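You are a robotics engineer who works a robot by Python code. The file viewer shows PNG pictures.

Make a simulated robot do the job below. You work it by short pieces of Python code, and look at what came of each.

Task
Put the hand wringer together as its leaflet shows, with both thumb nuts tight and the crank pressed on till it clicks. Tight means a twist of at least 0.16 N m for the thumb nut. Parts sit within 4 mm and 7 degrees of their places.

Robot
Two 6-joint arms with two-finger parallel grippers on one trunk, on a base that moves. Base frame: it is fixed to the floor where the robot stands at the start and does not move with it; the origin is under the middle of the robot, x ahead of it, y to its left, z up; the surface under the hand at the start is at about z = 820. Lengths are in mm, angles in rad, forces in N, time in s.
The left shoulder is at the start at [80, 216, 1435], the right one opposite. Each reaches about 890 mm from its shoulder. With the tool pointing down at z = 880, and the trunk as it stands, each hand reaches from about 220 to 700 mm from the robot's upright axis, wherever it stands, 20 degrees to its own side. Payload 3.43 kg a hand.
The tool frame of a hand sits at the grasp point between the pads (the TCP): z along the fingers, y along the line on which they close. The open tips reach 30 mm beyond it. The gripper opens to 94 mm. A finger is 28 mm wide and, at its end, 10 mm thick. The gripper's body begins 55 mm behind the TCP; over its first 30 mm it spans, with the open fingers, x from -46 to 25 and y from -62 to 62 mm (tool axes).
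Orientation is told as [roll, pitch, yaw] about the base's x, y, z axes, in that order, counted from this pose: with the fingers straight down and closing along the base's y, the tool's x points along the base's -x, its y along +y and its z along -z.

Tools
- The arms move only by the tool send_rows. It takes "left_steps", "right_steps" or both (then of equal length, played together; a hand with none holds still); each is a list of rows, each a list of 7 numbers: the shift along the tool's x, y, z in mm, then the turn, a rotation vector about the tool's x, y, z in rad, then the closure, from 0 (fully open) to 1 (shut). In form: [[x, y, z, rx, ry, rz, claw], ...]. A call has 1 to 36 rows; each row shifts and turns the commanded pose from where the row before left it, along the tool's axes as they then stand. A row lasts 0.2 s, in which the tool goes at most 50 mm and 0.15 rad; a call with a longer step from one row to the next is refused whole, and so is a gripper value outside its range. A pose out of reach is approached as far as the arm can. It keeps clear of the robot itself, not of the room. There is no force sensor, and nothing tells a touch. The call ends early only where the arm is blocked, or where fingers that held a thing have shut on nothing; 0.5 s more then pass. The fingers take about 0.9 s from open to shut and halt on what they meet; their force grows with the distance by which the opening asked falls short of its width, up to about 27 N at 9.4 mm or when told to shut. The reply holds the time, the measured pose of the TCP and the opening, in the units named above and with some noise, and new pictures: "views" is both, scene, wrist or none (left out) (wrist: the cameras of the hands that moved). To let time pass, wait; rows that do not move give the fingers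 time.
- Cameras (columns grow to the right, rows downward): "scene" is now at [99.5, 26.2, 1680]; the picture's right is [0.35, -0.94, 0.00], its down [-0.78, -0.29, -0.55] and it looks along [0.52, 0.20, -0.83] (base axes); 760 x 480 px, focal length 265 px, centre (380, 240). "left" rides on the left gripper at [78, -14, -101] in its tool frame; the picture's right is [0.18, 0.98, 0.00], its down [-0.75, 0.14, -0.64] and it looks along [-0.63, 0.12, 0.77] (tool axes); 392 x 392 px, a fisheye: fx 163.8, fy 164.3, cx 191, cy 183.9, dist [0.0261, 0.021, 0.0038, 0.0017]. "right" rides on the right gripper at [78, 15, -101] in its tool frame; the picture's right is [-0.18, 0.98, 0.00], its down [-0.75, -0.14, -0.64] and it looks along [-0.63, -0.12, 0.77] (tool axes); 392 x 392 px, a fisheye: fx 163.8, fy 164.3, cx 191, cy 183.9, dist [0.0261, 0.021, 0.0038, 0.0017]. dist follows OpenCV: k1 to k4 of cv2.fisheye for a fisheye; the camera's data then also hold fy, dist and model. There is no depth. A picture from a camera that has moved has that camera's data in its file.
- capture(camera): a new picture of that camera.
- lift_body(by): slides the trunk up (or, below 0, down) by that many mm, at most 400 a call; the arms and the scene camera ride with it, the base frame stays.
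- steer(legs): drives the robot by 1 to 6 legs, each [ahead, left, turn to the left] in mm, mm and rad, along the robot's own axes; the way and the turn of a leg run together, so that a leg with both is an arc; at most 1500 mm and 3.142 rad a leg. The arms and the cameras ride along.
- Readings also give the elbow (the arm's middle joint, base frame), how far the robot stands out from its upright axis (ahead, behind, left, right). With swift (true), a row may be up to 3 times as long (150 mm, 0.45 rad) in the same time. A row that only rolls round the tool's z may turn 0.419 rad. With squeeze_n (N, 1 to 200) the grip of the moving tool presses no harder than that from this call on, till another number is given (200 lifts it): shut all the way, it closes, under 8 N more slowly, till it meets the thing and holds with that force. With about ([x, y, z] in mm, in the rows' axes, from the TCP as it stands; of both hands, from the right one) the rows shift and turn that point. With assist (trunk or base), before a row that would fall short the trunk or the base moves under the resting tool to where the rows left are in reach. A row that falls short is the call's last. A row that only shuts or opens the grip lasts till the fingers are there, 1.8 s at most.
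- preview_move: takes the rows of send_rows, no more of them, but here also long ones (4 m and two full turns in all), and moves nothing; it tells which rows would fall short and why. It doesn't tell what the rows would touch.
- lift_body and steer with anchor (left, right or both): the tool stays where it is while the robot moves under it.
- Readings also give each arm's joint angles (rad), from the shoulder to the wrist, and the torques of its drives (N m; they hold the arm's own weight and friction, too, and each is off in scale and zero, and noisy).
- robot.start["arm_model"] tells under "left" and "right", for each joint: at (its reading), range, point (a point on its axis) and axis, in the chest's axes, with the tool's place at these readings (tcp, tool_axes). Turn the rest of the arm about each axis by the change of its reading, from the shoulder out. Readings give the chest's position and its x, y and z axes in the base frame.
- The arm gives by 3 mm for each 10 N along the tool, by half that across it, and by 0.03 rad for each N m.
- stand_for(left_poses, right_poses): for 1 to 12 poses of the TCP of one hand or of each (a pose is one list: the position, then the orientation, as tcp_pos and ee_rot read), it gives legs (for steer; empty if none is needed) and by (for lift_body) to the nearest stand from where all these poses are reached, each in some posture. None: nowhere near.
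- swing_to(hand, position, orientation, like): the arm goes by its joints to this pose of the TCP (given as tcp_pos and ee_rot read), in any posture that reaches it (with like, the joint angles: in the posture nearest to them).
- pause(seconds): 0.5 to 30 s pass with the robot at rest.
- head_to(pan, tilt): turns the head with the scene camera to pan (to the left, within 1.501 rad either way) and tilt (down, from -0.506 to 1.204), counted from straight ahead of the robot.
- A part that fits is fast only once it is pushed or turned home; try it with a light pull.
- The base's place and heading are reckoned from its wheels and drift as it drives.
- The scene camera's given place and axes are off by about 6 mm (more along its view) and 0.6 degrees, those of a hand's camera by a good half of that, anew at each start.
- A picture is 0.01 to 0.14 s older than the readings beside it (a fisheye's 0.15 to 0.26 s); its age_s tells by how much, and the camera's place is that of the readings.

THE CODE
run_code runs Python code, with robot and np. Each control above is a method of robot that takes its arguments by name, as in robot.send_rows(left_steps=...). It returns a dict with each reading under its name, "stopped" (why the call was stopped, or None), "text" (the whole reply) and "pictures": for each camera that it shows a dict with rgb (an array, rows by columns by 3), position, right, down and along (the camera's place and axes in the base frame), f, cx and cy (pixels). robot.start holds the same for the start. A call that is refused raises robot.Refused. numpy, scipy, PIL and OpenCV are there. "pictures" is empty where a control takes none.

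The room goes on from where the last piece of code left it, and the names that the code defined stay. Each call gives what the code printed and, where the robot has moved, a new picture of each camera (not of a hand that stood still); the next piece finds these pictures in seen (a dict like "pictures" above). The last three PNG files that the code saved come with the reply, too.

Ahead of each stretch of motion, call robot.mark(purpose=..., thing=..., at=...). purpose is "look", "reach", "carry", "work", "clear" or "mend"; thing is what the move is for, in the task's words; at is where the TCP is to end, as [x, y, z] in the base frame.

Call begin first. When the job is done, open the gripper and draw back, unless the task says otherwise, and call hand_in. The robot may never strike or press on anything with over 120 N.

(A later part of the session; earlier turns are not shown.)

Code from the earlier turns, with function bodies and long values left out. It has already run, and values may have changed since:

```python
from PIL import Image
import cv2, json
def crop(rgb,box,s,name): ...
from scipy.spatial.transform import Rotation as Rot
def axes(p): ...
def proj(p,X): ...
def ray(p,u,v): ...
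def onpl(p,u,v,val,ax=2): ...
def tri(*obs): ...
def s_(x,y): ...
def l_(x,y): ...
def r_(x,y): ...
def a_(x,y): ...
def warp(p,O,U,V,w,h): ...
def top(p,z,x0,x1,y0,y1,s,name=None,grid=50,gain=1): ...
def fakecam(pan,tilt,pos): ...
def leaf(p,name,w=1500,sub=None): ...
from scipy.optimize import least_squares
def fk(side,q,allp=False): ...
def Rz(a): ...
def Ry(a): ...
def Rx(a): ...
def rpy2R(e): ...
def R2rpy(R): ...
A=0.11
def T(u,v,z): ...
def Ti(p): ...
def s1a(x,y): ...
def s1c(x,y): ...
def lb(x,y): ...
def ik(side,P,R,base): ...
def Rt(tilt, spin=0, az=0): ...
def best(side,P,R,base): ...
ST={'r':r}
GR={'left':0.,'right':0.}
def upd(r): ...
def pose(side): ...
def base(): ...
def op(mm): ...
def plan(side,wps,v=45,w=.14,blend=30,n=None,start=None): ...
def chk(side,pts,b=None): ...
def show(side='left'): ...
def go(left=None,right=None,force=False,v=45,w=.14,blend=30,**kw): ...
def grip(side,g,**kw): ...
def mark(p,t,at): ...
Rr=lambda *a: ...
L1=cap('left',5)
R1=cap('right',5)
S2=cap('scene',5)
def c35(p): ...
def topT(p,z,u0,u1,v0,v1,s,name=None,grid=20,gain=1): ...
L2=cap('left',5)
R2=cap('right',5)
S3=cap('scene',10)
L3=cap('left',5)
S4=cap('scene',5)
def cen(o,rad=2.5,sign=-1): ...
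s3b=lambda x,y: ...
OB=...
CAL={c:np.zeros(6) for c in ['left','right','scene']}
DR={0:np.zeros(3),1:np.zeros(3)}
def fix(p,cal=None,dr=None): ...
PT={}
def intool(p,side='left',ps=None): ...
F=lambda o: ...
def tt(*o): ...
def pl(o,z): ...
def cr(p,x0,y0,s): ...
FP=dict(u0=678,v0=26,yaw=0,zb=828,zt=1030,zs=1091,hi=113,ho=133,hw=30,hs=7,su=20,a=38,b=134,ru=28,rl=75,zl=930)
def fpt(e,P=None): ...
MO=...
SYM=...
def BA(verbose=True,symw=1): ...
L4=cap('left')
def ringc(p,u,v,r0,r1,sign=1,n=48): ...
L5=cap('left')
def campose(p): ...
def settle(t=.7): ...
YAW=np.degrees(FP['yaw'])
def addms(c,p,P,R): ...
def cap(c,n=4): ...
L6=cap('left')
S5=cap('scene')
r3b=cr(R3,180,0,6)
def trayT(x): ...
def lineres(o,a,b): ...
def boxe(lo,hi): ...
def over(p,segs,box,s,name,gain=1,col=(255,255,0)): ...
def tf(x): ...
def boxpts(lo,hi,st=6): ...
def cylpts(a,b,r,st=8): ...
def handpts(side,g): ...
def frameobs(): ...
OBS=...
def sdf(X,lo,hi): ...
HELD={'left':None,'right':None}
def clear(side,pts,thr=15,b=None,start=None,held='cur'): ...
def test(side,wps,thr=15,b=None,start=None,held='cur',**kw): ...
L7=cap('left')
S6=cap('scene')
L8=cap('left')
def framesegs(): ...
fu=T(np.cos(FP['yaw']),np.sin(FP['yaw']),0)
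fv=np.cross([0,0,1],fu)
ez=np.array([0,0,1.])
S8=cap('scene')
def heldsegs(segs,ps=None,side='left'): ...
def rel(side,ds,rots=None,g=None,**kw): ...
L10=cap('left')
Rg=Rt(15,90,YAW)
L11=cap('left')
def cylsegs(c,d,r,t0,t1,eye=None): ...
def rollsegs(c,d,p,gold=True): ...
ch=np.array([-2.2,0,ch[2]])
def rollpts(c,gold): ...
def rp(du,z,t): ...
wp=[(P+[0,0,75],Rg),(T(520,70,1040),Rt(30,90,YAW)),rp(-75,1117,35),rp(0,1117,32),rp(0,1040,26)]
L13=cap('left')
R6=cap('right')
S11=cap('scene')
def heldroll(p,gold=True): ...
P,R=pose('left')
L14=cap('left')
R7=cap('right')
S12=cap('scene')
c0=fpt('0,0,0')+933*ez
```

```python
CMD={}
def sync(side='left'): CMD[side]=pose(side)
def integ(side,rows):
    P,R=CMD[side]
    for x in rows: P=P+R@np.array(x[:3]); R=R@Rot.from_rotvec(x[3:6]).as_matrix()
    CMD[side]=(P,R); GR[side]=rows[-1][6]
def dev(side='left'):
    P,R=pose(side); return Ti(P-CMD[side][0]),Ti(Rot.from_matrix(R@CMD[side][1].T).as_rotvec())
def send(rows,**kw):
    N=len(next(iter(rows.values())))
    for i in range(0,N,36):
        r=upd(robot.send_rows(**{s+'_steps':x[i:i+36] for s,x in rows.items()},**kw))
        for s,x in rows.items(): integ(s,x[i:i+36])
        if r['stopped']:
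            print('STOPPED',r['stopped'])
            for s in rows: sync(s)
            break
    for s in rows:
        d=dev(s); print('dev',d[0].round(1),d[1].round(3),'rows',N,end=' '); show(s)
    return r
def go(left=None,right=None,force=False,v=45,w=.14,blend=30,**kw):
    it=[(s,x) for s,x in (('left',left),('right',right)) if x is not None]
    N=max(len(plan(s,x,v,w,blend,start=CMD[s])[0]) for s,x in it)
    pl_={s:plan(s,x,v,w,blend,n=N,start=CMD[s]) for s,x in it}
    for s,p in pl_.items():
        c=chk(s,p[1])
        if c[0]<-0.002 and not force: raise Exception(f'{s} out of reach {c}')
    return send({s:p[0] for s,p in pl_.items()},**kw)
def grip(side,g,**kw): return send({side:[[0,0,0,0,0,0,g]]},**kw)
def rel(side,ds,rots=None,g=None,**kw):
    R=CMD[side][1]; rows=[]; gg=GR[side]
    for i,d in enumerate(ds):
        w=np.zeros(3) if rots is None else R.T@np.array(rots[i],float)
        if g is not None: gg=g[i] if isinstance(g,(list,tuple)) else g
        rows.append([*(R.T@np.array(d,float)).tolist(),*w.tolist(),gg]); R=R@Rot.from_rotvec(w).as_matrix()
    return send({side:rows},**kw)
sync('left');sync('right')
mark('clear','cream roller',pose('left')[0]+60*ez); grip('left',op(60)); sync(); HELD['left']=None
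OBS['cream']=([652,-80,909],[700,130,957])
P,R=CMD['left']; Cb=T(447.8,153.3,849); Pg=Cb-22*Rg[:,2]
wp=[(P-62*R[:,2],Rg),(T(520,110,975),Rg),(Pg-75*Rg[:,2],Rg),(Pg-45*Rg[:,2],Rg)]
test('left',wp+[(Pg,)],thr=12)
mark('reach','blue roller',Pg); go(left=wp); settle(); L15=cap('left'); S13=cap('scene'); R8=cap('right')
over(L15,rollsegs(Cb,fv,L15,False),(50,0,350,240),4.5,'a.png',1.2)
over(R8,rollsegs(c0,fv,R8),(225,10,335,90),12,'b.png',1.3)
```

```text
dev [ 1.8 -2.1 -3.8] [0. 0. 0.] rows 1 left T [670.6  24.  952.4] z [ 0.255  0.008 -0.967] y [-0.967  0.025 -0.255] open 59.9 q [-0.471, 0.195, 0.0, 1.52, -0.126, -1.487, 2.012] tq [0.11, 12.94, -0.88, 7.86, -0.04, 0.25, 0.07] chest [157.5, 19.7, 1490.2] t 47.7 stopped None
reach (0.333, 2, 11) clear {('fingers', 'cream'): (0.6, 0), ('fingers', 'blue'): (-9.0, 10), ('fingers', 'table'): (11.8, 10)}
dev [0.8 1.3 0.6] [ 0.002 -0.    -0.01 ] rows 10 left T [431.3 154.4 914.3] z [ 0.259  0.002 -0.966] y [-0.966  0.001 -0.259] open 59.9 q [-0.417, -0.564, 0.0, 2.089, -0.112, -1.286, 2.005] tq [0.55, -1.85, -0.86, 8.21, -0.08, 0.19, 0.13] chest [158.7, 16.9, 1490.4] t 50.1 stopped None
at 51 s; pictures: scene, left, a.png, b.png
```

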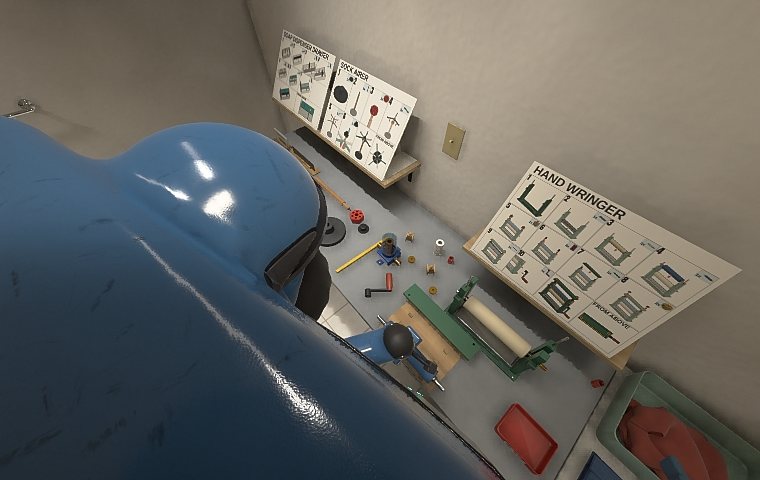

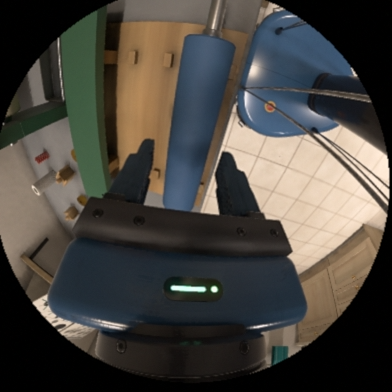

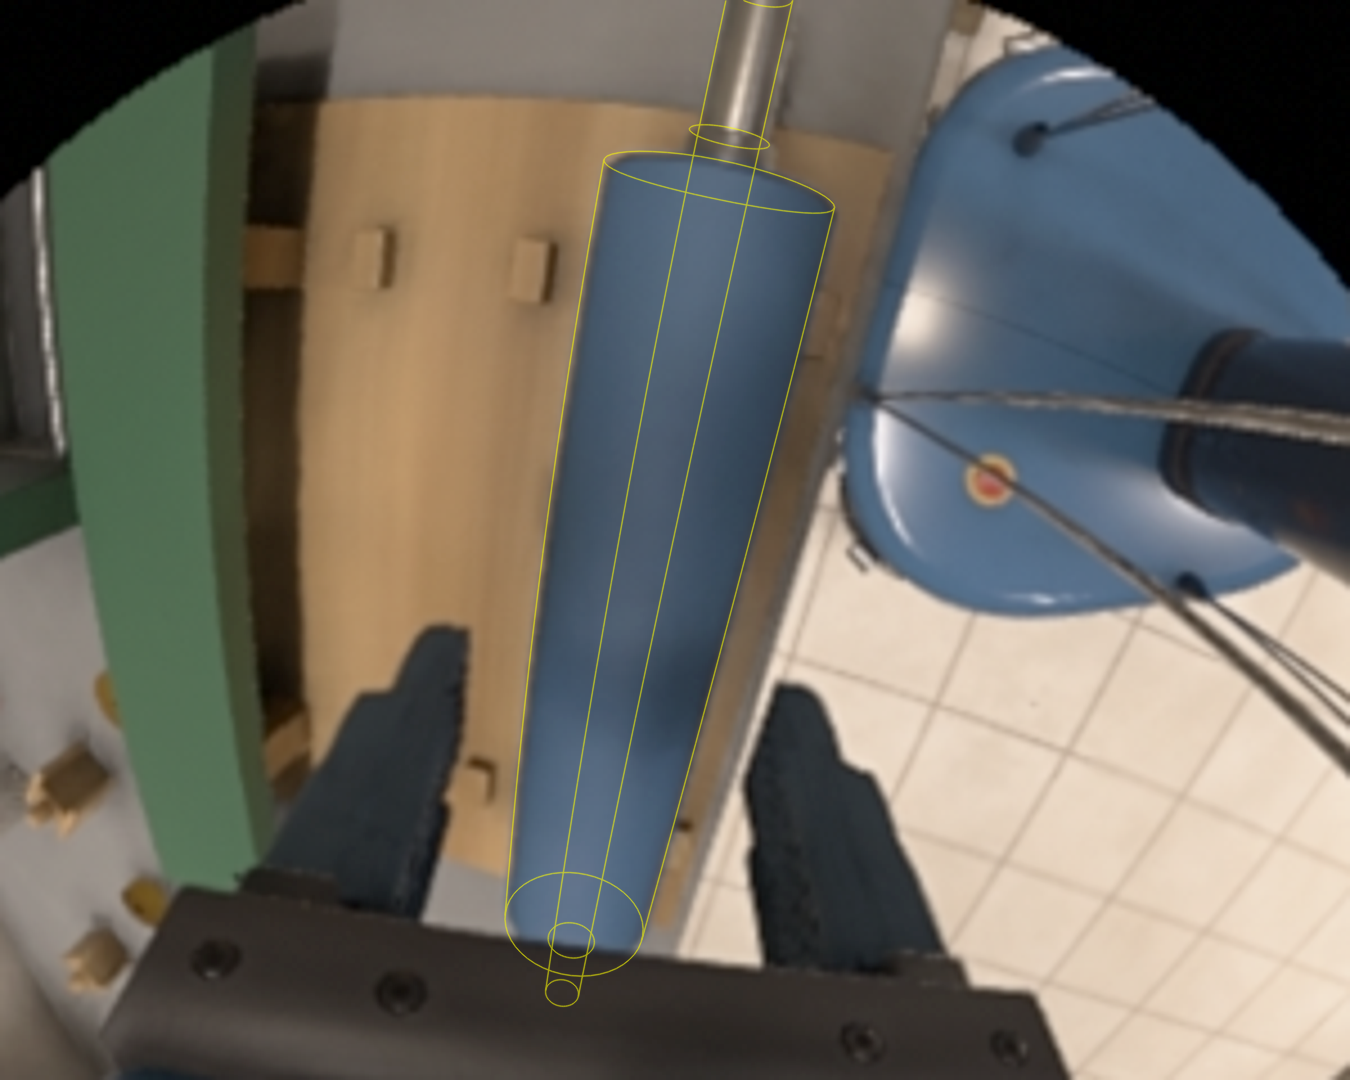

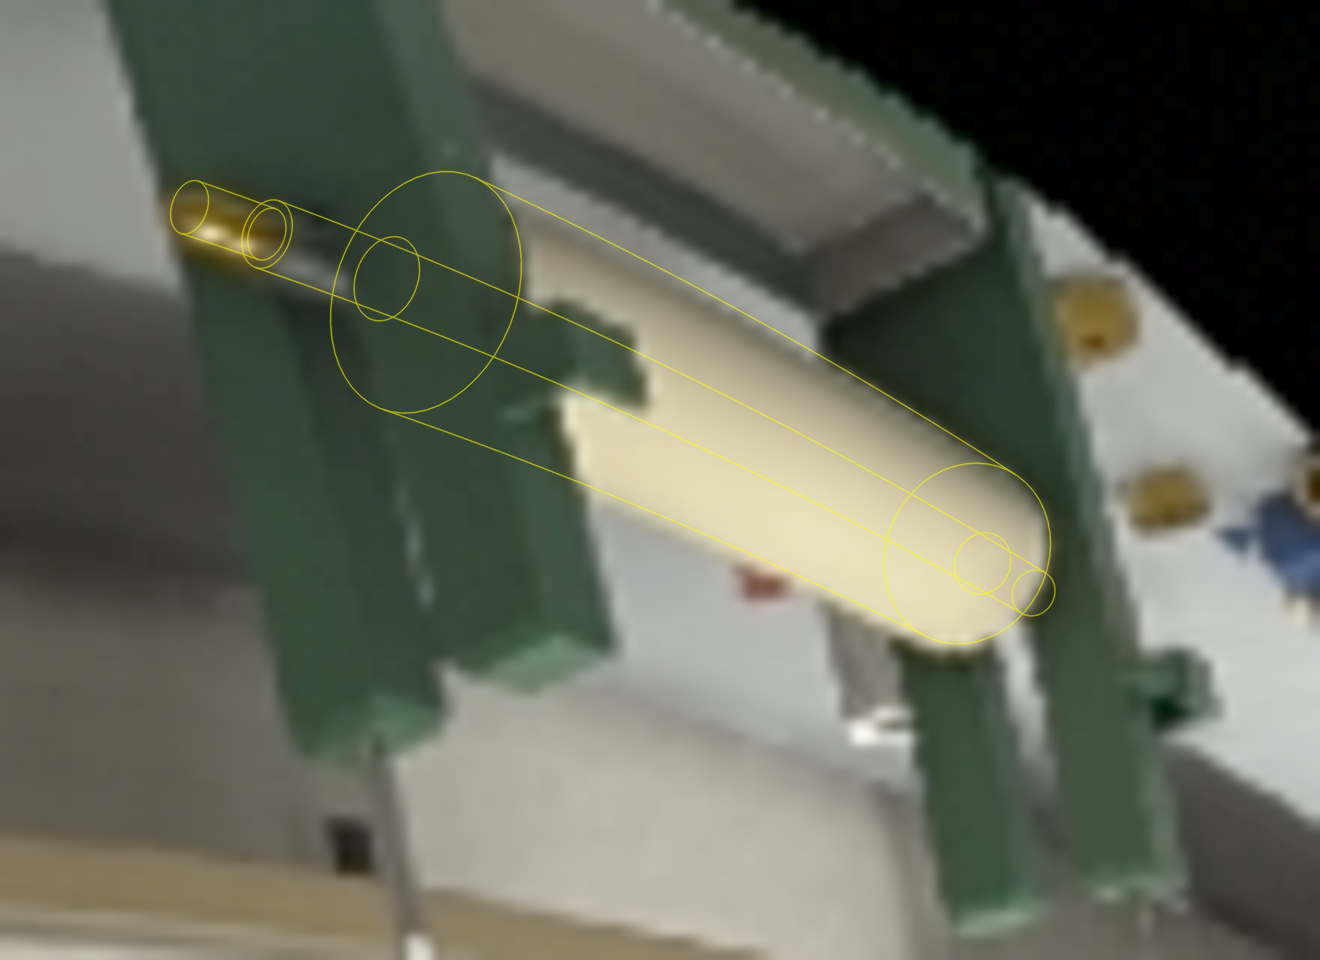

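```python
CMD['left']=(CMD['left'][0]+T(.4,.7,.3),Rz(-.005)@CMD['left'][1])
go(left=[(Pg,Rg)],v=20); grip('left',1); L16=cap('left')
P,R=L16['pose']; ch=R.T@(Cb-P); print(ch); ch=np.array([ch[0],0,ch[2]])
HELD['left']=rollpts(ch,False); OBS.pop('blue',None)
wp=[(P+[0,0,75],Rg),(T(510,70,1040),Rt(30,90,YAW)),rp(-75,1117,35),rp(0,1117,32),rp(0,1036,26)]
test('left',wp,thr=10,blend=18,v=35)
if 45<ST['r']['left_opening']<50:
    mark('carry','blue roller',rp(0,982,15)[0]); go(left=wp,blend=18,v=35); settle()
L17=cap('left'); R9=cap('right'); S14=cap('scene')
over(L17,heldroll(L17,False)+framesegs(),(130,0,310,120),7,'a.png',1.4)
over(S14,heldroll(S14,False)+framesegs(),(440,255,590,375),9,'c.png',1.2)
```

```text
dev [-0.7  1.4 -1.1] [ 0.002 -0.     0.001] rows 4 left T [441.4 154.7 869.2] z [ 0.259  0.005 -0.966] y [-0.966 -0.009 -0.259] open 59.9 q [-0.393, -0.508, 0.0, 1.92, -0.112, -1.173, 2.004] tq [0.91, -0.7, -0.64, 8.27, 0.06, 0.2, 0.09] chest [157.5, 18.2, 1490.4] t 51.9 stopped None
dev [-1.7  2.3  0.6] [-0.002  0.009  0.002] rows 1 left T [440.4 155.6 870.9] z [ 0.25   0.001 -0.968] y [-0.968 -0.011 -0.25 ] open 47.4 q [-0.391, -0.508, 0.0, 1.92, -0.106, -1.18, 2.0] tq [0.93, 2.48, -0.4, 9.48, -0.31, 1.25, 0.04] chest [156.5, 18.4, 1489.7] t 53.1 stopped None
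[ 2.015 -1.817 22.733]
reach (0.248, 11, 16) clear {('load', 'studL'): (8.8, 13), ('load', 'studR'): (9.3, 13)}
dev [ 1.4  0.2 -0.2] [-0.002 -0.001  0.001] rows 16 left T [ 667.7   27.6 1056.2] z [ 0.439  0.003 -0.898] y [-0.898 -0.01  -0.439] open 47.4 q [-0.51, 0.136, 0.0, 1.885, -0.22, -1.618, 2.037] tq [1.08, 14.86, -0.88, 10.61, -0.27, 0.91, 0.14] chest [158.8, 18.2, 1490.5] t 56.8 stopped None
at 57 s; pictures: scene, left, a.png, c.png
```

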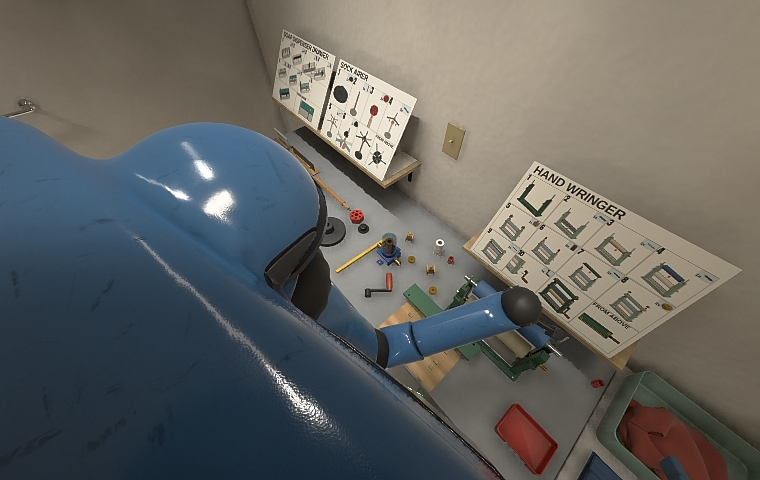

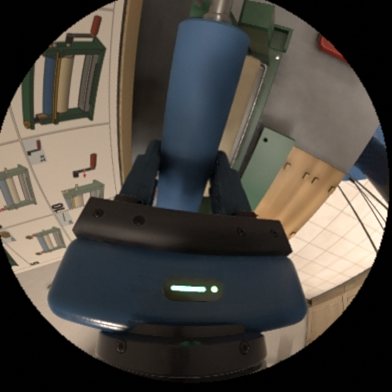

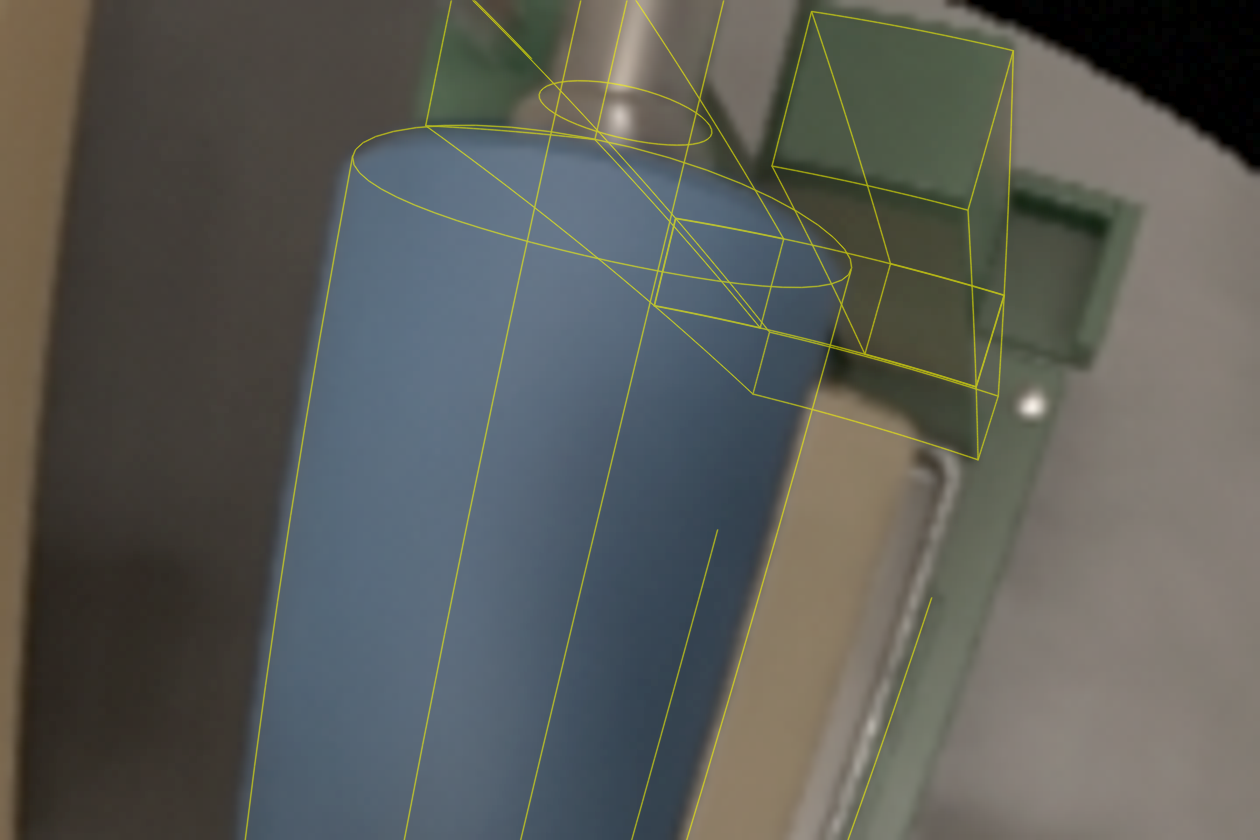

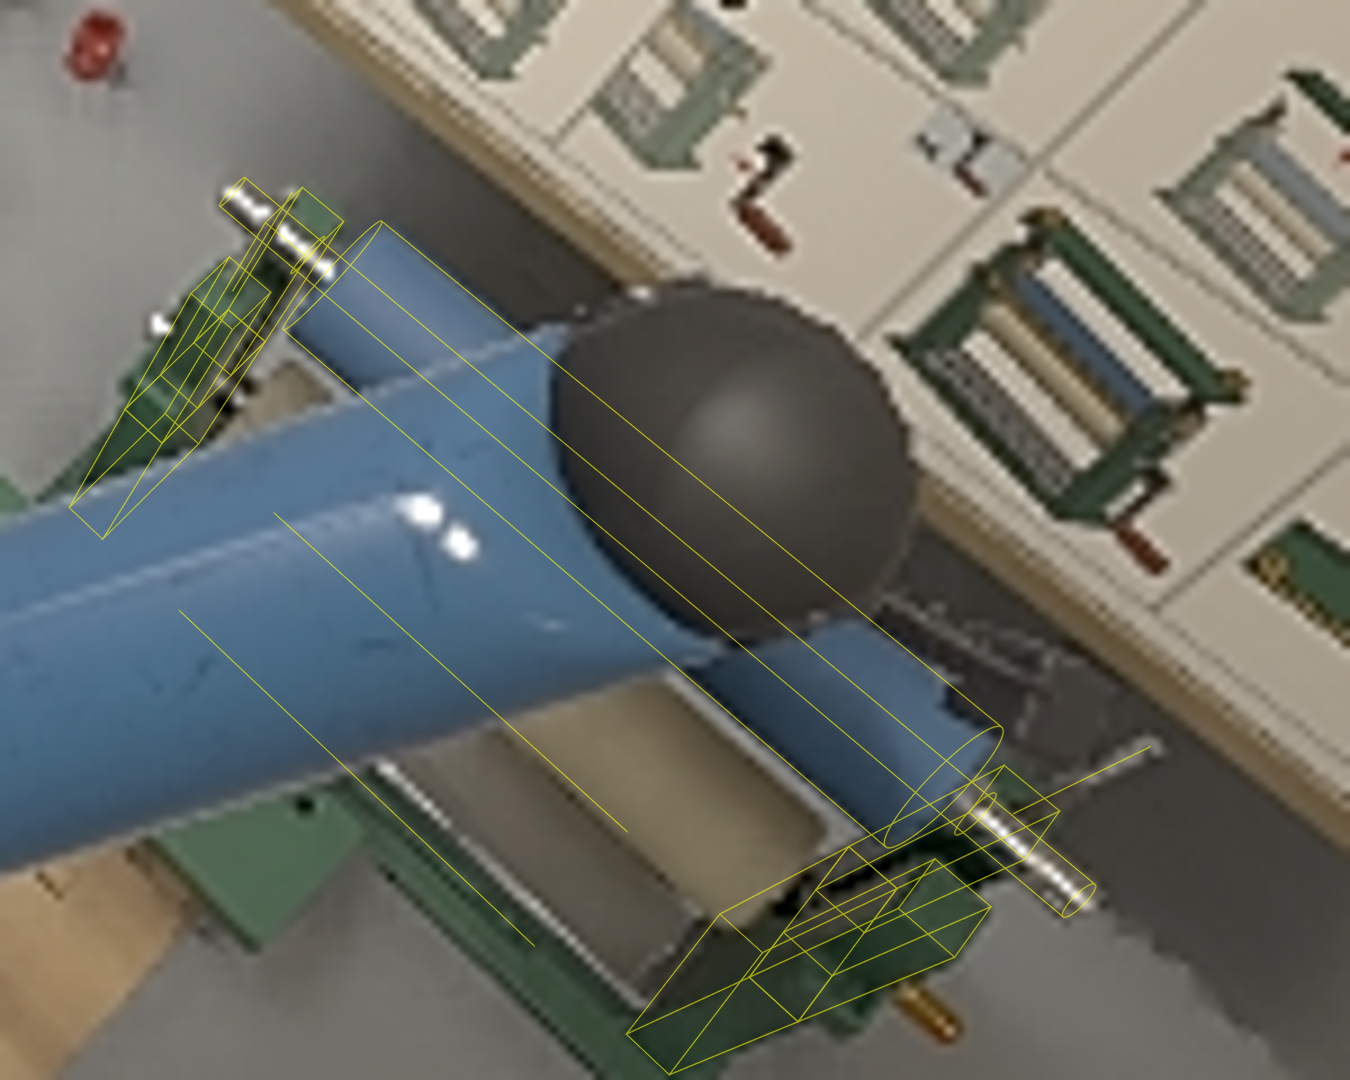

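```python
rel('left',[-1.3*fu-.4*fv-2*ez,-4*ez,-6*ez,-8*ez,-6*ez],rots=[[0,0,-.005]]+[[0,0,0]]*4)
d,w=dev()
if abs(d[2])<2 and np.linalg.norm(w)<.015:
    P,R=CMD['left']; c=P+R@ch; R2_=Rot.from_rotvec(fv*np.radians(5)).as_matrix()@R; c2=np.array([c[0],c[1],982.5])
    go(left=[(c2-R2_@ch,R2_)],v=12)
settle(.5); L18=cap('left'); R10=cap('right')
c1=fpt('0,0,0')+982.5*ez
over(L18,rollsegs(c1,fv,L18,False),(130,0,310,120),7,'a.png',1.4)
over(R10,rollsegs(c1,fv,R10,False),(225,10,335,100),11,'b.png',1.3)
```

```text
dev [ 0.5  1.6 -1. ] [0.002 0.002 0.001] rows 5 left T [ 665.5   28.5 1029.4] z [ 0.437  0.004 -0.9  ] y [-0.9   -0.004 -0.437] open 47.4 q [-0.511, 0.112, 0.0, 1.831, -0.218, -1.545, 2.049] tq [0.37, 15.41, -0.56, 10.55, -0.32, 1.01, 0.07] chest [157.1, 19.2, 1489.6] t 59.0 stopped None
dev [-0.2  1.5  0.2] [-0.003 -0.    -0.   ] rows 4 left T [ 666.5   28.4 1003.9] z [ 0.359 -0.001 -0.933] y [-0.933 -0.005 -0.359] open 47.4 q [-0.487, 0.141, 0.0, 1.731, -0.166, -1.548, 2.039] tq [0.84, 14.12, -0.5, 10.38, -0.13, 0.98, -0.2] chest [157.3, 18.9, 1489.6] t 60.1 stopped None
at 61 s; pictures: scene, left, a.png, b.png
```

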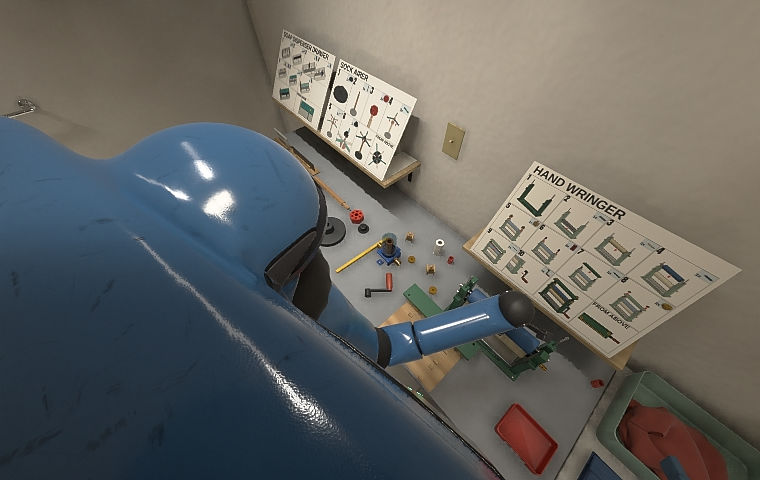

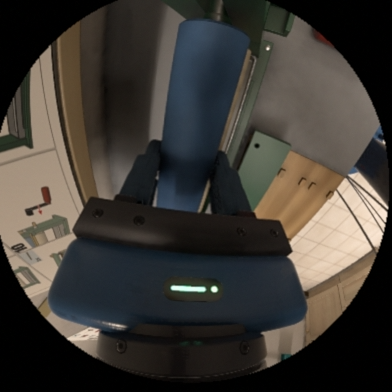

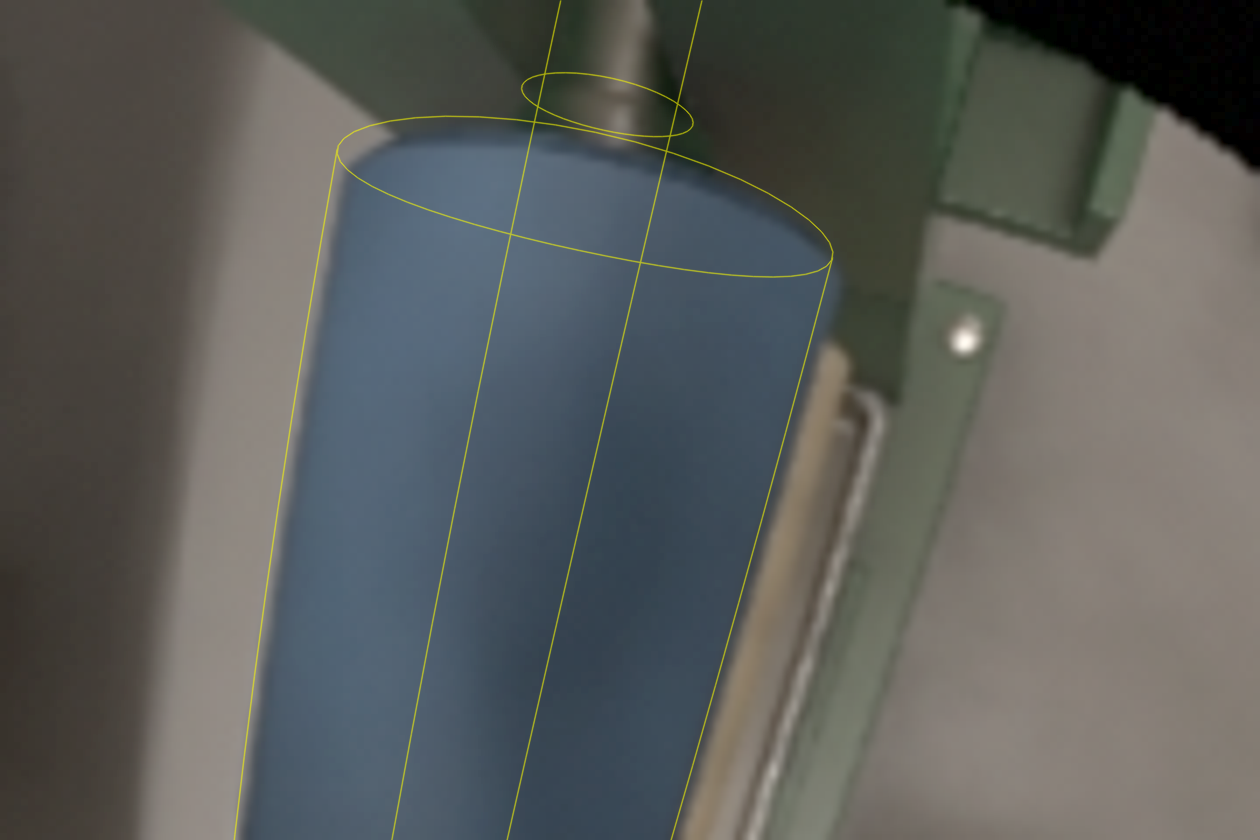

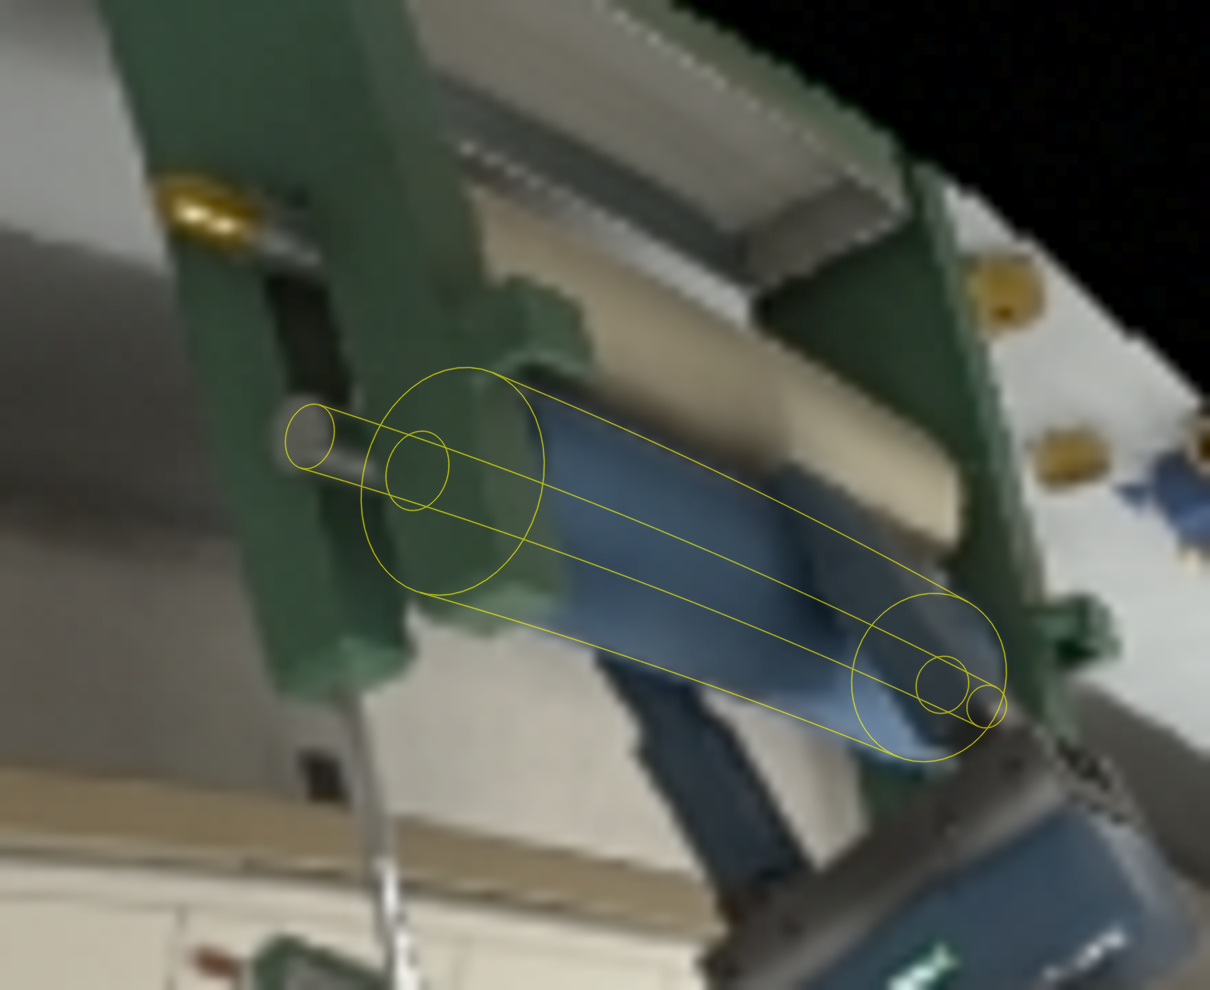

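```python
rel('left',[-.8*fv-1.5*ez])
mark('clear','blue roller',pose('left')[0]+60*ez); grip('left',op(60)); HELD['left']=None
OBS['blue']=([652,-80,958],[700,130,1006])
ims=[]
for p,n in [(L2,'peg1'),(L3,'peg1'),(L2,2),(L3,2),(L11,'peg1'),(L15,2)]:
    X=PT['peg1']-[0,0,15] if n=='peg1' else T(768,478,840); u,v=proj(fix(p),X); x0,y0=int(u)-24,int(v)-24; print(x0,y0)
    ims.append(np.array(Image.fromarray(p['rgb']).crop((x0,y0,x0+48,y0+48)).resize((480,480),Image.BICUBIC)))
Image.fromarray(np.vstack([np.hstack(ims[0::2]),np.hstack(ims[1::2])])).save('a.png')
```

```text
dev [-0.4  2.3  1.6] [-0.004 -0.001 -0.   ] rows 1 left T [ 666.3   28.4 1003.8] z [ 0.36  -0.002 -0.933] y [-0.933 -0.005 -0.36 ] open 47.4 q [-0.489, 0.141, 0.0, 1.73, -0.169, -1.543, 2.04] tq [-0.45, 12.71, -0.76, 8.47, 0.03, 0.41, -0.09] chest [157.8, 19.0, 1490.8] t 61.1 stopped None
dev [ 1.2  2.5 -1.7] [-0.004 -0.001 -0.   ] rows 1 left T [ 668.    28.6 1000.5] z [ 0.36  -0.002 -0.933] y [-0.933 -0.005 -0.36 ] open 59.8 q [-0.487, 0.14, 0.0, 1.726, -0.168, -1.538, 2.04] tq [0.55, 12.78, -0.47, 7.98, -0.06, 0.36, 0.04] chest [157.2, 18.9, 1490.9] t 62.4 stopped None
224 50
317 80
175 127
226 177
62 160
47 190
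at 62 s; pictures: scene, left, a.png
```

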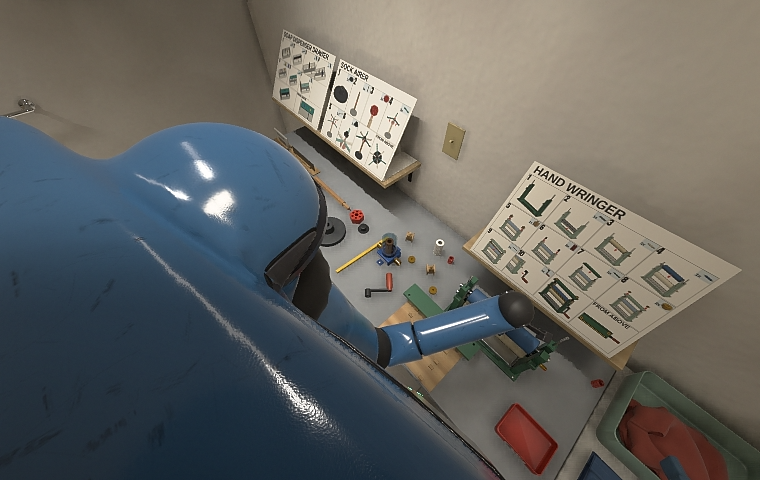

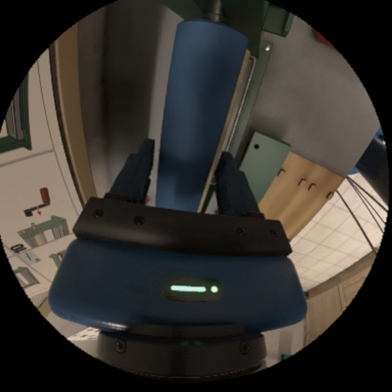

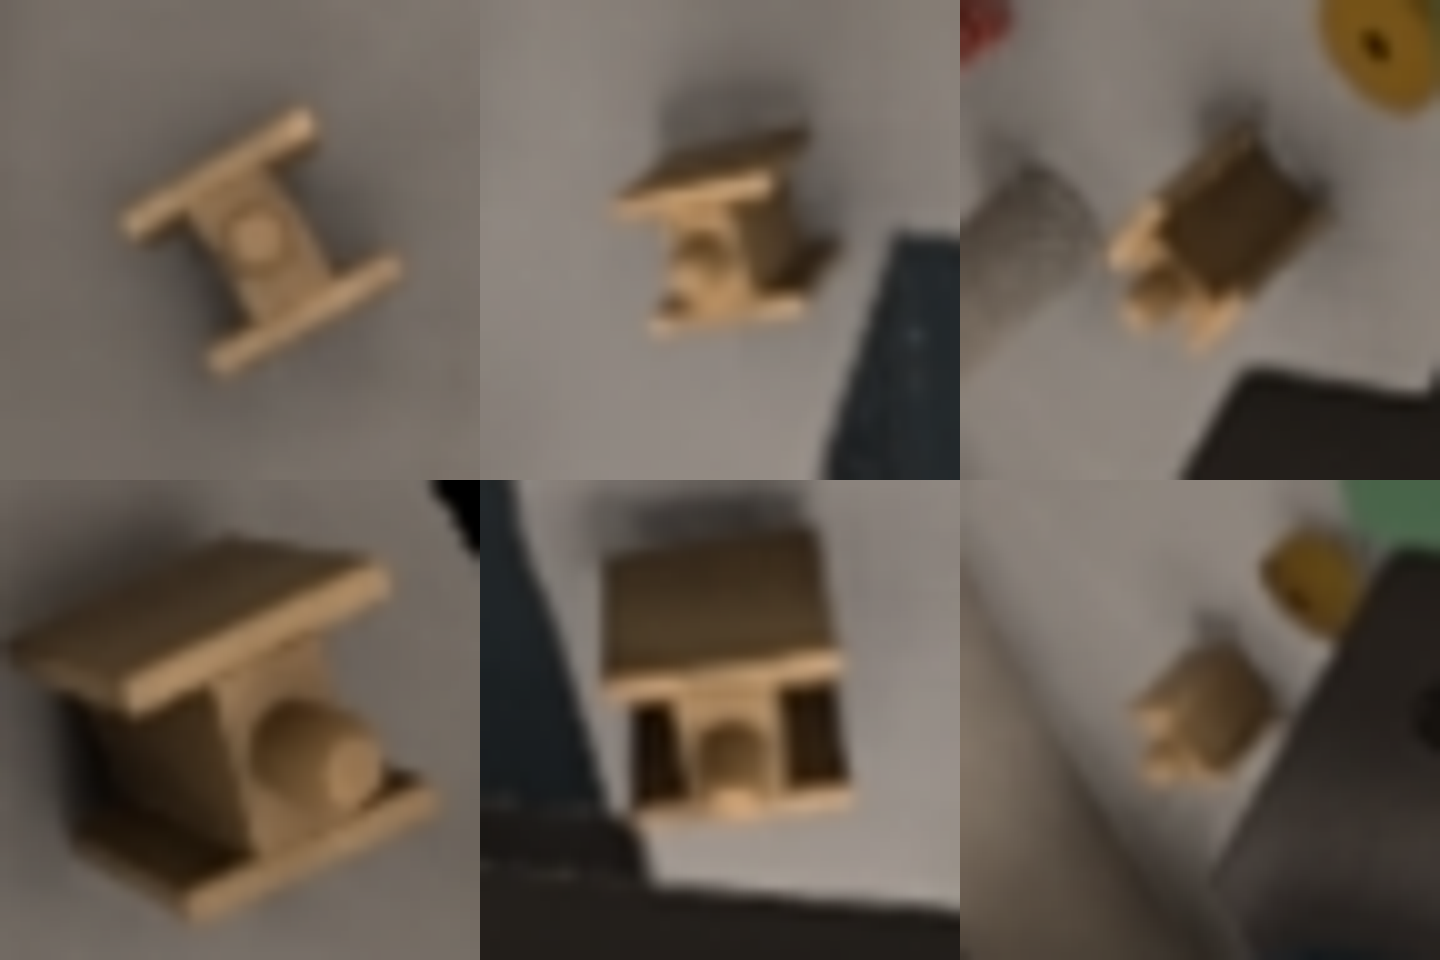

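```python
import time
def fix(p,cal=None,dr=None,pv=None):
    if p.get('fixed'): return p
    c=(cal or CAL)[p['cam']]+(p.get('pv',0) if pv is None else pv); d=(dr or DR)[p['ep']]
    if '_M' not in p: p['_M']=axes(p)
    M=p['_M']; pos=p['position']+M@c[:3]; M=M@cv2.Rodrigues(c[3:])[0]
    o=np.array([672.6,104.5,0]); cs,sn=np.cos(d[2]),np.sin(d[2]); Z=np.array([[cs,-sn,0],[sn,cs,0],[0,0,1]]); pos=Z@(pos-o)+o+RA@[d[0],d[1],0]; M=Z@M
    q=dict(p); q.update(position=pos,right=M[:,0],down=M[:,1],along=M[:,2],fixed=True); return q
RA=Rz(A)
def T(u,v,z): return RA@np.array([u,v,z],float)
def Ti(p): return RA.T@np.array(p,float)
def fpt(e,P=None):
    P=P or FP; x=eval(e,{},dict(P,hm=(P['hi']+P['ho'])/2)); c,s=np.cos(P['yaw']),np.sin(P['yaw']); return T(P['u0']+c*x[0]-s*x[1],P['v0']+s*x[0]+c*x[1],x[2])
def BA(verbose=True):
    names=list(OB); eps=[e for e in DR if e!=1]; fk_=list(FP)
    obs=[(o,('p',i),.3) for i,n in enumerate(names) for o in OB[n]]+[(m[0],('m',compile(m[1],'','eval')),.5) for m in MO]
    views={}
    for j,(o,_,_) in enumerate(obs): views.setdefault(id(o[0]),(o[0],[]))[1].append(j)
    views=list(views.values())
    x0=np.r_[CAL['left'],CAL['right'],CAL['scene'],np.concatenate([DR[e] for e in eps]),[FP[k] for k in fk_],np.concatenate([tri(*[(fix(p),u,v) for p,u,v in OB[n]])[0] for n in names]),np.concatenate([p.get('pv',np.zeros(6)) for p,_ in views])]
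    k1=18+3*len(eps); k0=k1+len(fk_); k2=k0+3*len(names); f0=x0[k1:k0].copy()
    sv=np.concatenate([np.array([.5,.5,.5,.001,.001,.001])*(3 if p.get('loose') else 1) for p,_ in views])
    def un(x): return {'left':x[:6],'right':x[6:12],'scene':x[12:18]},{1:np.zeros(3),**{e:x[18+3*i:21+3*i] for i,e in enumerate(eps)}},dict(zip(fk_,x[k1:k0]))
    UV=np.array([o[0][1:] for o in obs]); SG=np.array([[o[2]] for o in obs])
    def f(x):
        cal,dr,fp=un(x); X=np.array([x[k0+3*k[1]:k0+3+3*k[1]] if k[0]=='p' else fpt(k[1],fp) for _,k,_ in obs]); res=np.zeros((len(obs),2))
        for i,(p,js) in enumerate(views): res[js]=(proj(fix(p,cal,dr,x[k2+6*i:k2+6+6*i]),X[js])-UV[js])/SG[js]
        q=intool(fix(L13,cal,dr,np.zeros(6)))
        sy=[(onpl(q,a[0]/3.5-.5,a[1]/3.5-.5,val,ax)[1]+onpl(q,b[0]/3.5-.5,b[1]/3.5-.5,val,ax)[1])/2/.4 for a,b,val,ax in SYM]
        return np.r_[res.ravel(),sy,x[:12]/np.tile([2.5,2.5,3.5,.005,.005,.005],2),x[12:18]/[5,5,8,.009,.009,.009],x[18:k1]/np.tile([5,5,.01],len(eps)),(x[k1:k0]-f0)/50,x[k2:]/sv]
    t=time.time(); s=least_squares(f,x0,loss='soft_l1',f_scale=2,x_scale='jac',max_nfev=12); cal,dr,fp=un(s.x); CAL.update(cal);DR.update(dr);FP.update(fp)
    for i,(p,_) in enumerate(views): p['pv']=s.x[k2+6*i:k2+6+6*i]
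    sd=np.sqrt(np.diag(np.linalg.inv(s.jac.T@s.jac))); j=0
    for i,n in enumerate(names):
        PT[n]=s.x[k0+3*i:k0+3+3*i]; m=len(OB[n]); e=np.linalg.norm(s.fun[j:j+2*m].reshape(-1,2),axis=1)*.3; j+=2*m
        if verbose: print(n,Ti(PT[n]).round(1),sd[k0+3*i:k0+3+3*i].round(1),e.round(1))
    print('model res',(np.linalg.norm(s.fun[j:j+2*len(MO)].reshape(-1,2),axis=1)*.5).round(1),'sym',s.fun[j+2*len(MO):j+2*len(MO)+5]*.4,'cost',round(s.cost,1),'time',round(time.time()-t))
    print({k:v.round(4).tolist() for k,v in CAL.items()},sd[:12],{k:v.round(4).tolist() for k,v in DR.items()}); print({k:round(float(v),4 if k=='yaw' else 1) for k,v in FP.items()})
for p in (L1,L2,L3,L4,R1,R2,S2,S3,S4): p['loose']=True
def auto(p,X,rad,sign=-1): return cen((p,*proj(fix(p),X)),rad,sign)
def px(p,X,mm): return mm*p['f']/np.linalg.norm(fix(p)['position']-X)
for p in (L6,L10,L11,L13,L14,L17,L18,S6): OB['holeR'].append(auto(p,PT['holeR'],px(p,PT['holeR'],4.5)+1.3))
for p in (L7,L8,S5,S8): OB['holeL'].append(auto(p,PT['holeL'],px(p,PT['holeL'],4.5)+1.3))
OB['cart'][2]=ringc(*OB['cart'][2],6,13)[0]; OB['cart']+= [ringc(L5,307.5,152,13,24)[0],auto(S5,PT['cart'],3)]
OB['nut2']+=[cen((L5,346,199),2.5),auto(S5,PT['nut2'],2)]; OB['nut1']+=[auto(L11,PT['nut1'],2.3),auto(S8,PT['nut1'],2),auto(R6,PT['nut1'],1.8)]
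for p in (L6,L13,L14,L17,L18,S8): MO.append((auto(p,fpt('-a,-b,zb+1'),3.5 if p['cam']=='left' else 2,1),'-a,-b,zb+1'))
c13=cr(L13,130,0,7); c17=cr(L17,130,0,7); c6=cr(L6,30,0,5)
MO+=[(c13(810,58),'-hs,-ho,zt'),(c13(1007,98),'-hw,-ho,zt'),(c13(961,255),'-hw,-hi,zt'),(c13(771,208),'-hs,-hi,zt'),(c17(813,10),'-hs,-ho,zt'),(c17(1013,46),'-hw,-ho,zt'),(c17(968,207),'-hw,-hi,zt'),(c17(774,162),'-hs,-hi,zt'),(c17(418,122),'hw,-hi,zt'),
(c6(463,739),'hw,hi,zb'),(c6(594,773),'-hw,hi,zb'),(c6(674,78),'-hw,-hi,zb'),(c6(95,1090),'hw,hi,zt'),(c6(308,874),'hw,hi,zl'),(c6(476,197),'ru,-rl,zb+2'),(c6(459,654),'ru,rl,zb+2'),
(r3b(494,610),'su,-hm,zs'),(r3b(857,637),'-su,hm,zs')]
BA()
```

```text
nut1 [665.8 246.  835.9] [0.5 0.8 1.2] [0.1 0.2 0.1 0.2 0.1 0.2 0.  0.1 0.1 0. ]
nut2 [700.3 391.5 837.1] [0.6 0.7 1.3] [0.1 0.2 0.3 0.1 0.  0.  0.  0.3]
holeL [570.1 278.8 870.3] [0.5 0.8 1.3] [0.1 0.2 0.2 0.1 0.  0.3 0.4 0.3 0.4 0.5]
holeR [608.8  29.5 870.3] [0.5 0.7 1.2] [0.4 0.2 0.  0.1 0.2 0.1 0.3 0.4 0.1 0.1 0.1 0.2 0.1 0.1 0.1]
cart [807.6 351.8 892.6] [0.5 0.7 1.4] [0.2 0.1 0.2 0.  0.1 0.1 0.  0.1 0.1]
scrF [695.7 466.9 827.8] [0.8 1.  1.8] [0.2 0.2 0. ]
scrN [598.7 470.3 821.3] [0.8 1.2 2. ] [0.3 0.2 0.2]
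spr1 [811.8 287.3 853.5] [0.6 0.9 1.7] [0.6 0.2 0.2]
peg1 [719.2 309.1 864.4] [0.6 0.8 1.5] [0.3 0.2 0.1]
core [647.4 470.1 922.7] [0.9 1.7 2.5] [0.2 0.1]
shelf [ 758.7  245.7 1034.2] [2.7 1.1 3. ] [0.1 0.1 0.1]
model res [0.3 0.4 0.4 0.3 0.4 0.1 0.3 0.5 0.3 0.5 0.2 0.3 0.3 0.2 0.2 0.3 0.6 0.1 0.3 0.3 0.3 0.2 0.  0.1 1.2 0.7 0.8 0.4 0.3 0.5 0.3 0.2 0.3 0.6 0.3 0.5 0.8
 0.1 0.4 0.2 0.3 0.2 1.  0.4 0.5 0.6 0.4 0.4 0.2 0.4 0.6 0.1 0.3 0.1 0.1 0.2 0.3 0.1 0.2 0.5 0.1 0.5 0.7 0.3 0.1 0.3 0.1 0.1 0.4] sym [-0.478 -0.425  0.118  0.364  0.16 ] cost 56.7 time 5
{'left': [3.2058, 1.8022, -0.9626, 0.003, 0.0071, 0.0017], 'right': [-1.8466, 0.5775, 0.3673, -0.0006, -0.0004, -0.0034], 'scene': [4.741, 1.9124, 2.9194, 0.0018, 0.0016, -0.0022]} [0.262 0.832 1.077 0.002 0.002 0.002 1.254 1.262 1.457 0.003 0.003 0.002] {0: [-0.6041, -0.1557, -0.0045], 1: [0.0, 0.0, 0.0]}
{'u0': 675.7, 'v0': 25.4, 'yaw': 0.0083, 'zb': 830.1, 'zt': 1022.5, 'zs': 1090.6, 'hi': 116.7, 'ho': 133.6, 'hw': 29.7, 'hs': 9.9, 'su': 19.1, 'a': 39.0, 'b': 134.4, 'ru': 29.4, 'rl': 79.3, 'zl': 927.1}
at 62 s; pictures: none, as the robot has not moved
```

```python
a=cr(L2,224,50,10); b_=lambda x,y:cr(L3,317,80,10)(x,y-480); c_=lambda x,y:cr(L2,175,127,10)(x-480,y); d_=lambda x,y:cr(L3,226,177,10)(x-480,y-480)
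BO=[(0,a(303,104),'-hl,-ho,h'),(0,a(119,218),'hl,-ho,h'),(0,a(320,130),'-hl,-hi,h'),(0,a(135,243),'hl,-hi,h'),(0,a(390,254),'-hl,hi,h'),(0,a(206,356),'hl,hi,h'),(0,a(404,274),'-hl,ho,h'),(0,a(220,380),'hl,ho,h'),
(0,a(188,212),'hw,-hi,h'),(0,a(262,168),'-hw,-hi,h'),(0,a(332,281),'-hw,hi,h'),(0,a(256,326),'hw,hi,h'),(0,a(256,236),'0,0,hp'),
(0,b_(378,558),'-hl,-ho,h'),(0,b_(118,682),'hl,-ho,h'),(0,b_(392,592),'-hl,-hi,h'),(0,b_(134,716),'hl,-hi,h'),(0,b_(230,536),'-hl,-ho,z0'),(0,b_(10,647),'hl,-ho,z0'),(0,b_(440,800),'-hl,ho,h'),(0,b_(200,924),'hl,ho,h'),(0,b_(355,772),'0,0,hp'),(0,b_(212,682),'hw,-hi,h'),(0,b_(258,858),'hw,hi,h'),
(1,c_(772,170),'-hl,-ho,h'),(1,c_(612,200),'hl,-ho,h'),(1,c_(805,318),'-hl,ho,h'),(1,c_(652,338),'hl,ho,h'),(1,c_(808,128),'-hl,-ho,z0'),(1,c_(692,280),'0,0,hp'),
(1,d_(815,530),'-hl,-ho,z0'),(1,d_(603,558),'hl,-ho,z0'),(1,d_(840,650),'-hl,-ho,h'),(1,d_(602,674),'hl,-ho,h'),(1,d_(852,803),'-hl,ho,h'),(1,d_(636,826),'hl,ho,h'),(1,d_(735,803),'0,0,hp')]
bk=['hl','ho','hi','hw','h','hp','z0']
def bf(x):
    D=dict(zip(bk,x[6:])); return np.concatenate([proj(fix(o[0]),T(x[3*i],x[3*i+1],0)+Rz(A+x[3*i+2])@np.array(eval(e,{},D)))-o[1:] for i,o,e in BO])
s=least_squares(bf,[720,310,.7,768,478,.5,18,14,10,7,846,856,820],loss='soft_l1'); print(s.x,np.abs(s.fun).max(),s.fun.std()); BX=s.x
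YAW=np.degrees(FP['yaw']); fu=T(np.cos(FP['yaw']),np.sin(FP['yaw']),0); fv=np.cross([0,0,1],fu); OBS.update(frameobs())
```

```text
[718.559 308.791   0.845 768.812 471.192   0.522  16.594  14.642  10.453   6.706 856.663 868.901 828.54 ] 1.122946804372333 0.3272864616111252
at 62 s; pictures: none, as the robot has not moved
```

```python
OBS['shelf']=([755,-230,1016],[960,248,1037])
b=base(); b2=(b[0],b[1],b[2],1490)
B1=T(718.8,309,821); Rg=Rt(30,0,48.4); Pg=B1+19*ez-30*Rg[:,2]
P,R=CMD['left']
wp=[(P-55*R[:,2],R),(T(570,90,1075),Rt(28,65,5)),(T(565,230,1050),Rt(30,25,25),op(46)),(T(660,290,975),Rt(30,0,44)),(Pg-42*Rg[:,2],Rg)]
pts=test('left',wp+[(Pg,)],thr=20,start=CMD['left']); print([round(float(ik('left',p,R,b)[0][1]),2) for p,R,_ in pts]); print(ik('left',Pg,Rg,b)[0])
for sg,t in ((1,30),(-1,18)):
    Rp=Rt(t,0,YAW); Bp=fpt(f'0,{sg}*hm,0')
    test('left',[(Bp+(992+19)*ez-30*Rp[:,2],Rp,op(30))],start=(Bp+(1100+19)*ez-30*Rp[:,2],Rp),thr=15)
B2=T(769,472,821); Rg2=Rt(18,0,30); test('left',[(B2+19*ez-30*Rg2[:,2],Rg2,op(44))],start=(B2+19*ez-130*Rg2[:,2],Rg2),thr=20);
```

```text
reach (0.281, 6, 14) clear {('fingers', 'cream'): (12.5, 0), ('fingers', 'blue'): (-1.8, 0), ('cam', 'pocketL'): (-0.8, 12), ('wrist', 'studL'): (7.8, 12), ('cam', 'postL'): (12.4, 12), ('cam', 'prongNL'): (12.4, 12), ('fingers', 'block1'): (-6.7, 13), ('wrist', 'prongNL'): (18.5, 13), ('arm', 'studL'): (19.0, 12), ('fingers', 'table'): (14.0, 13), ('arm', 'prongNL'): (18.5, 13)}
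[0.4, 0.3, 0.29, 0.31, 0.3, 0.28, 0.28, 0.34, 0.48, 0.58, 0.65, 0.75, 0.88, 0.95]
(array([ 0.009,  0.171,  0.   ,  1.207, -0.441, -1.053,  0.992]), np.float64(0.95387223719078), np.float64(602.2679533824577))
reach (0.263, 0, 4) clear {('fingers', 'studL'): (11.8, 3), ('fingers', 'prongNL'): (6.4, 3), ('fingers', 'prongFL'): (6.5, 3), ('fingers', 'blue'): (-2.0, 3), ('body', 'studL'): (5.2, 3)}
reach (0.115, 0, 4) clear {('fingers', 'studR'): (12.2, 3), ('fingers', 'prongNR'): (6.4, 3), ('fingers', 'prongFR'): (6.4, 3), ('fingers', 'blue'): (0.7, 3), ('body', 'studR'): (14.2, 3)}
reach (0.577, 3, 4) clear {('body', 'filter'): (0.3, 3), ('fingers', 'block2'): (-9.7, 3), ('cam', 'filter'): (16.0, 3), ('wrist', 'filter'): (16.8, 3), ('fingers', 'table'): (16.7, 3)}
at 62 s; pictures: none, as the robot has not moved
```

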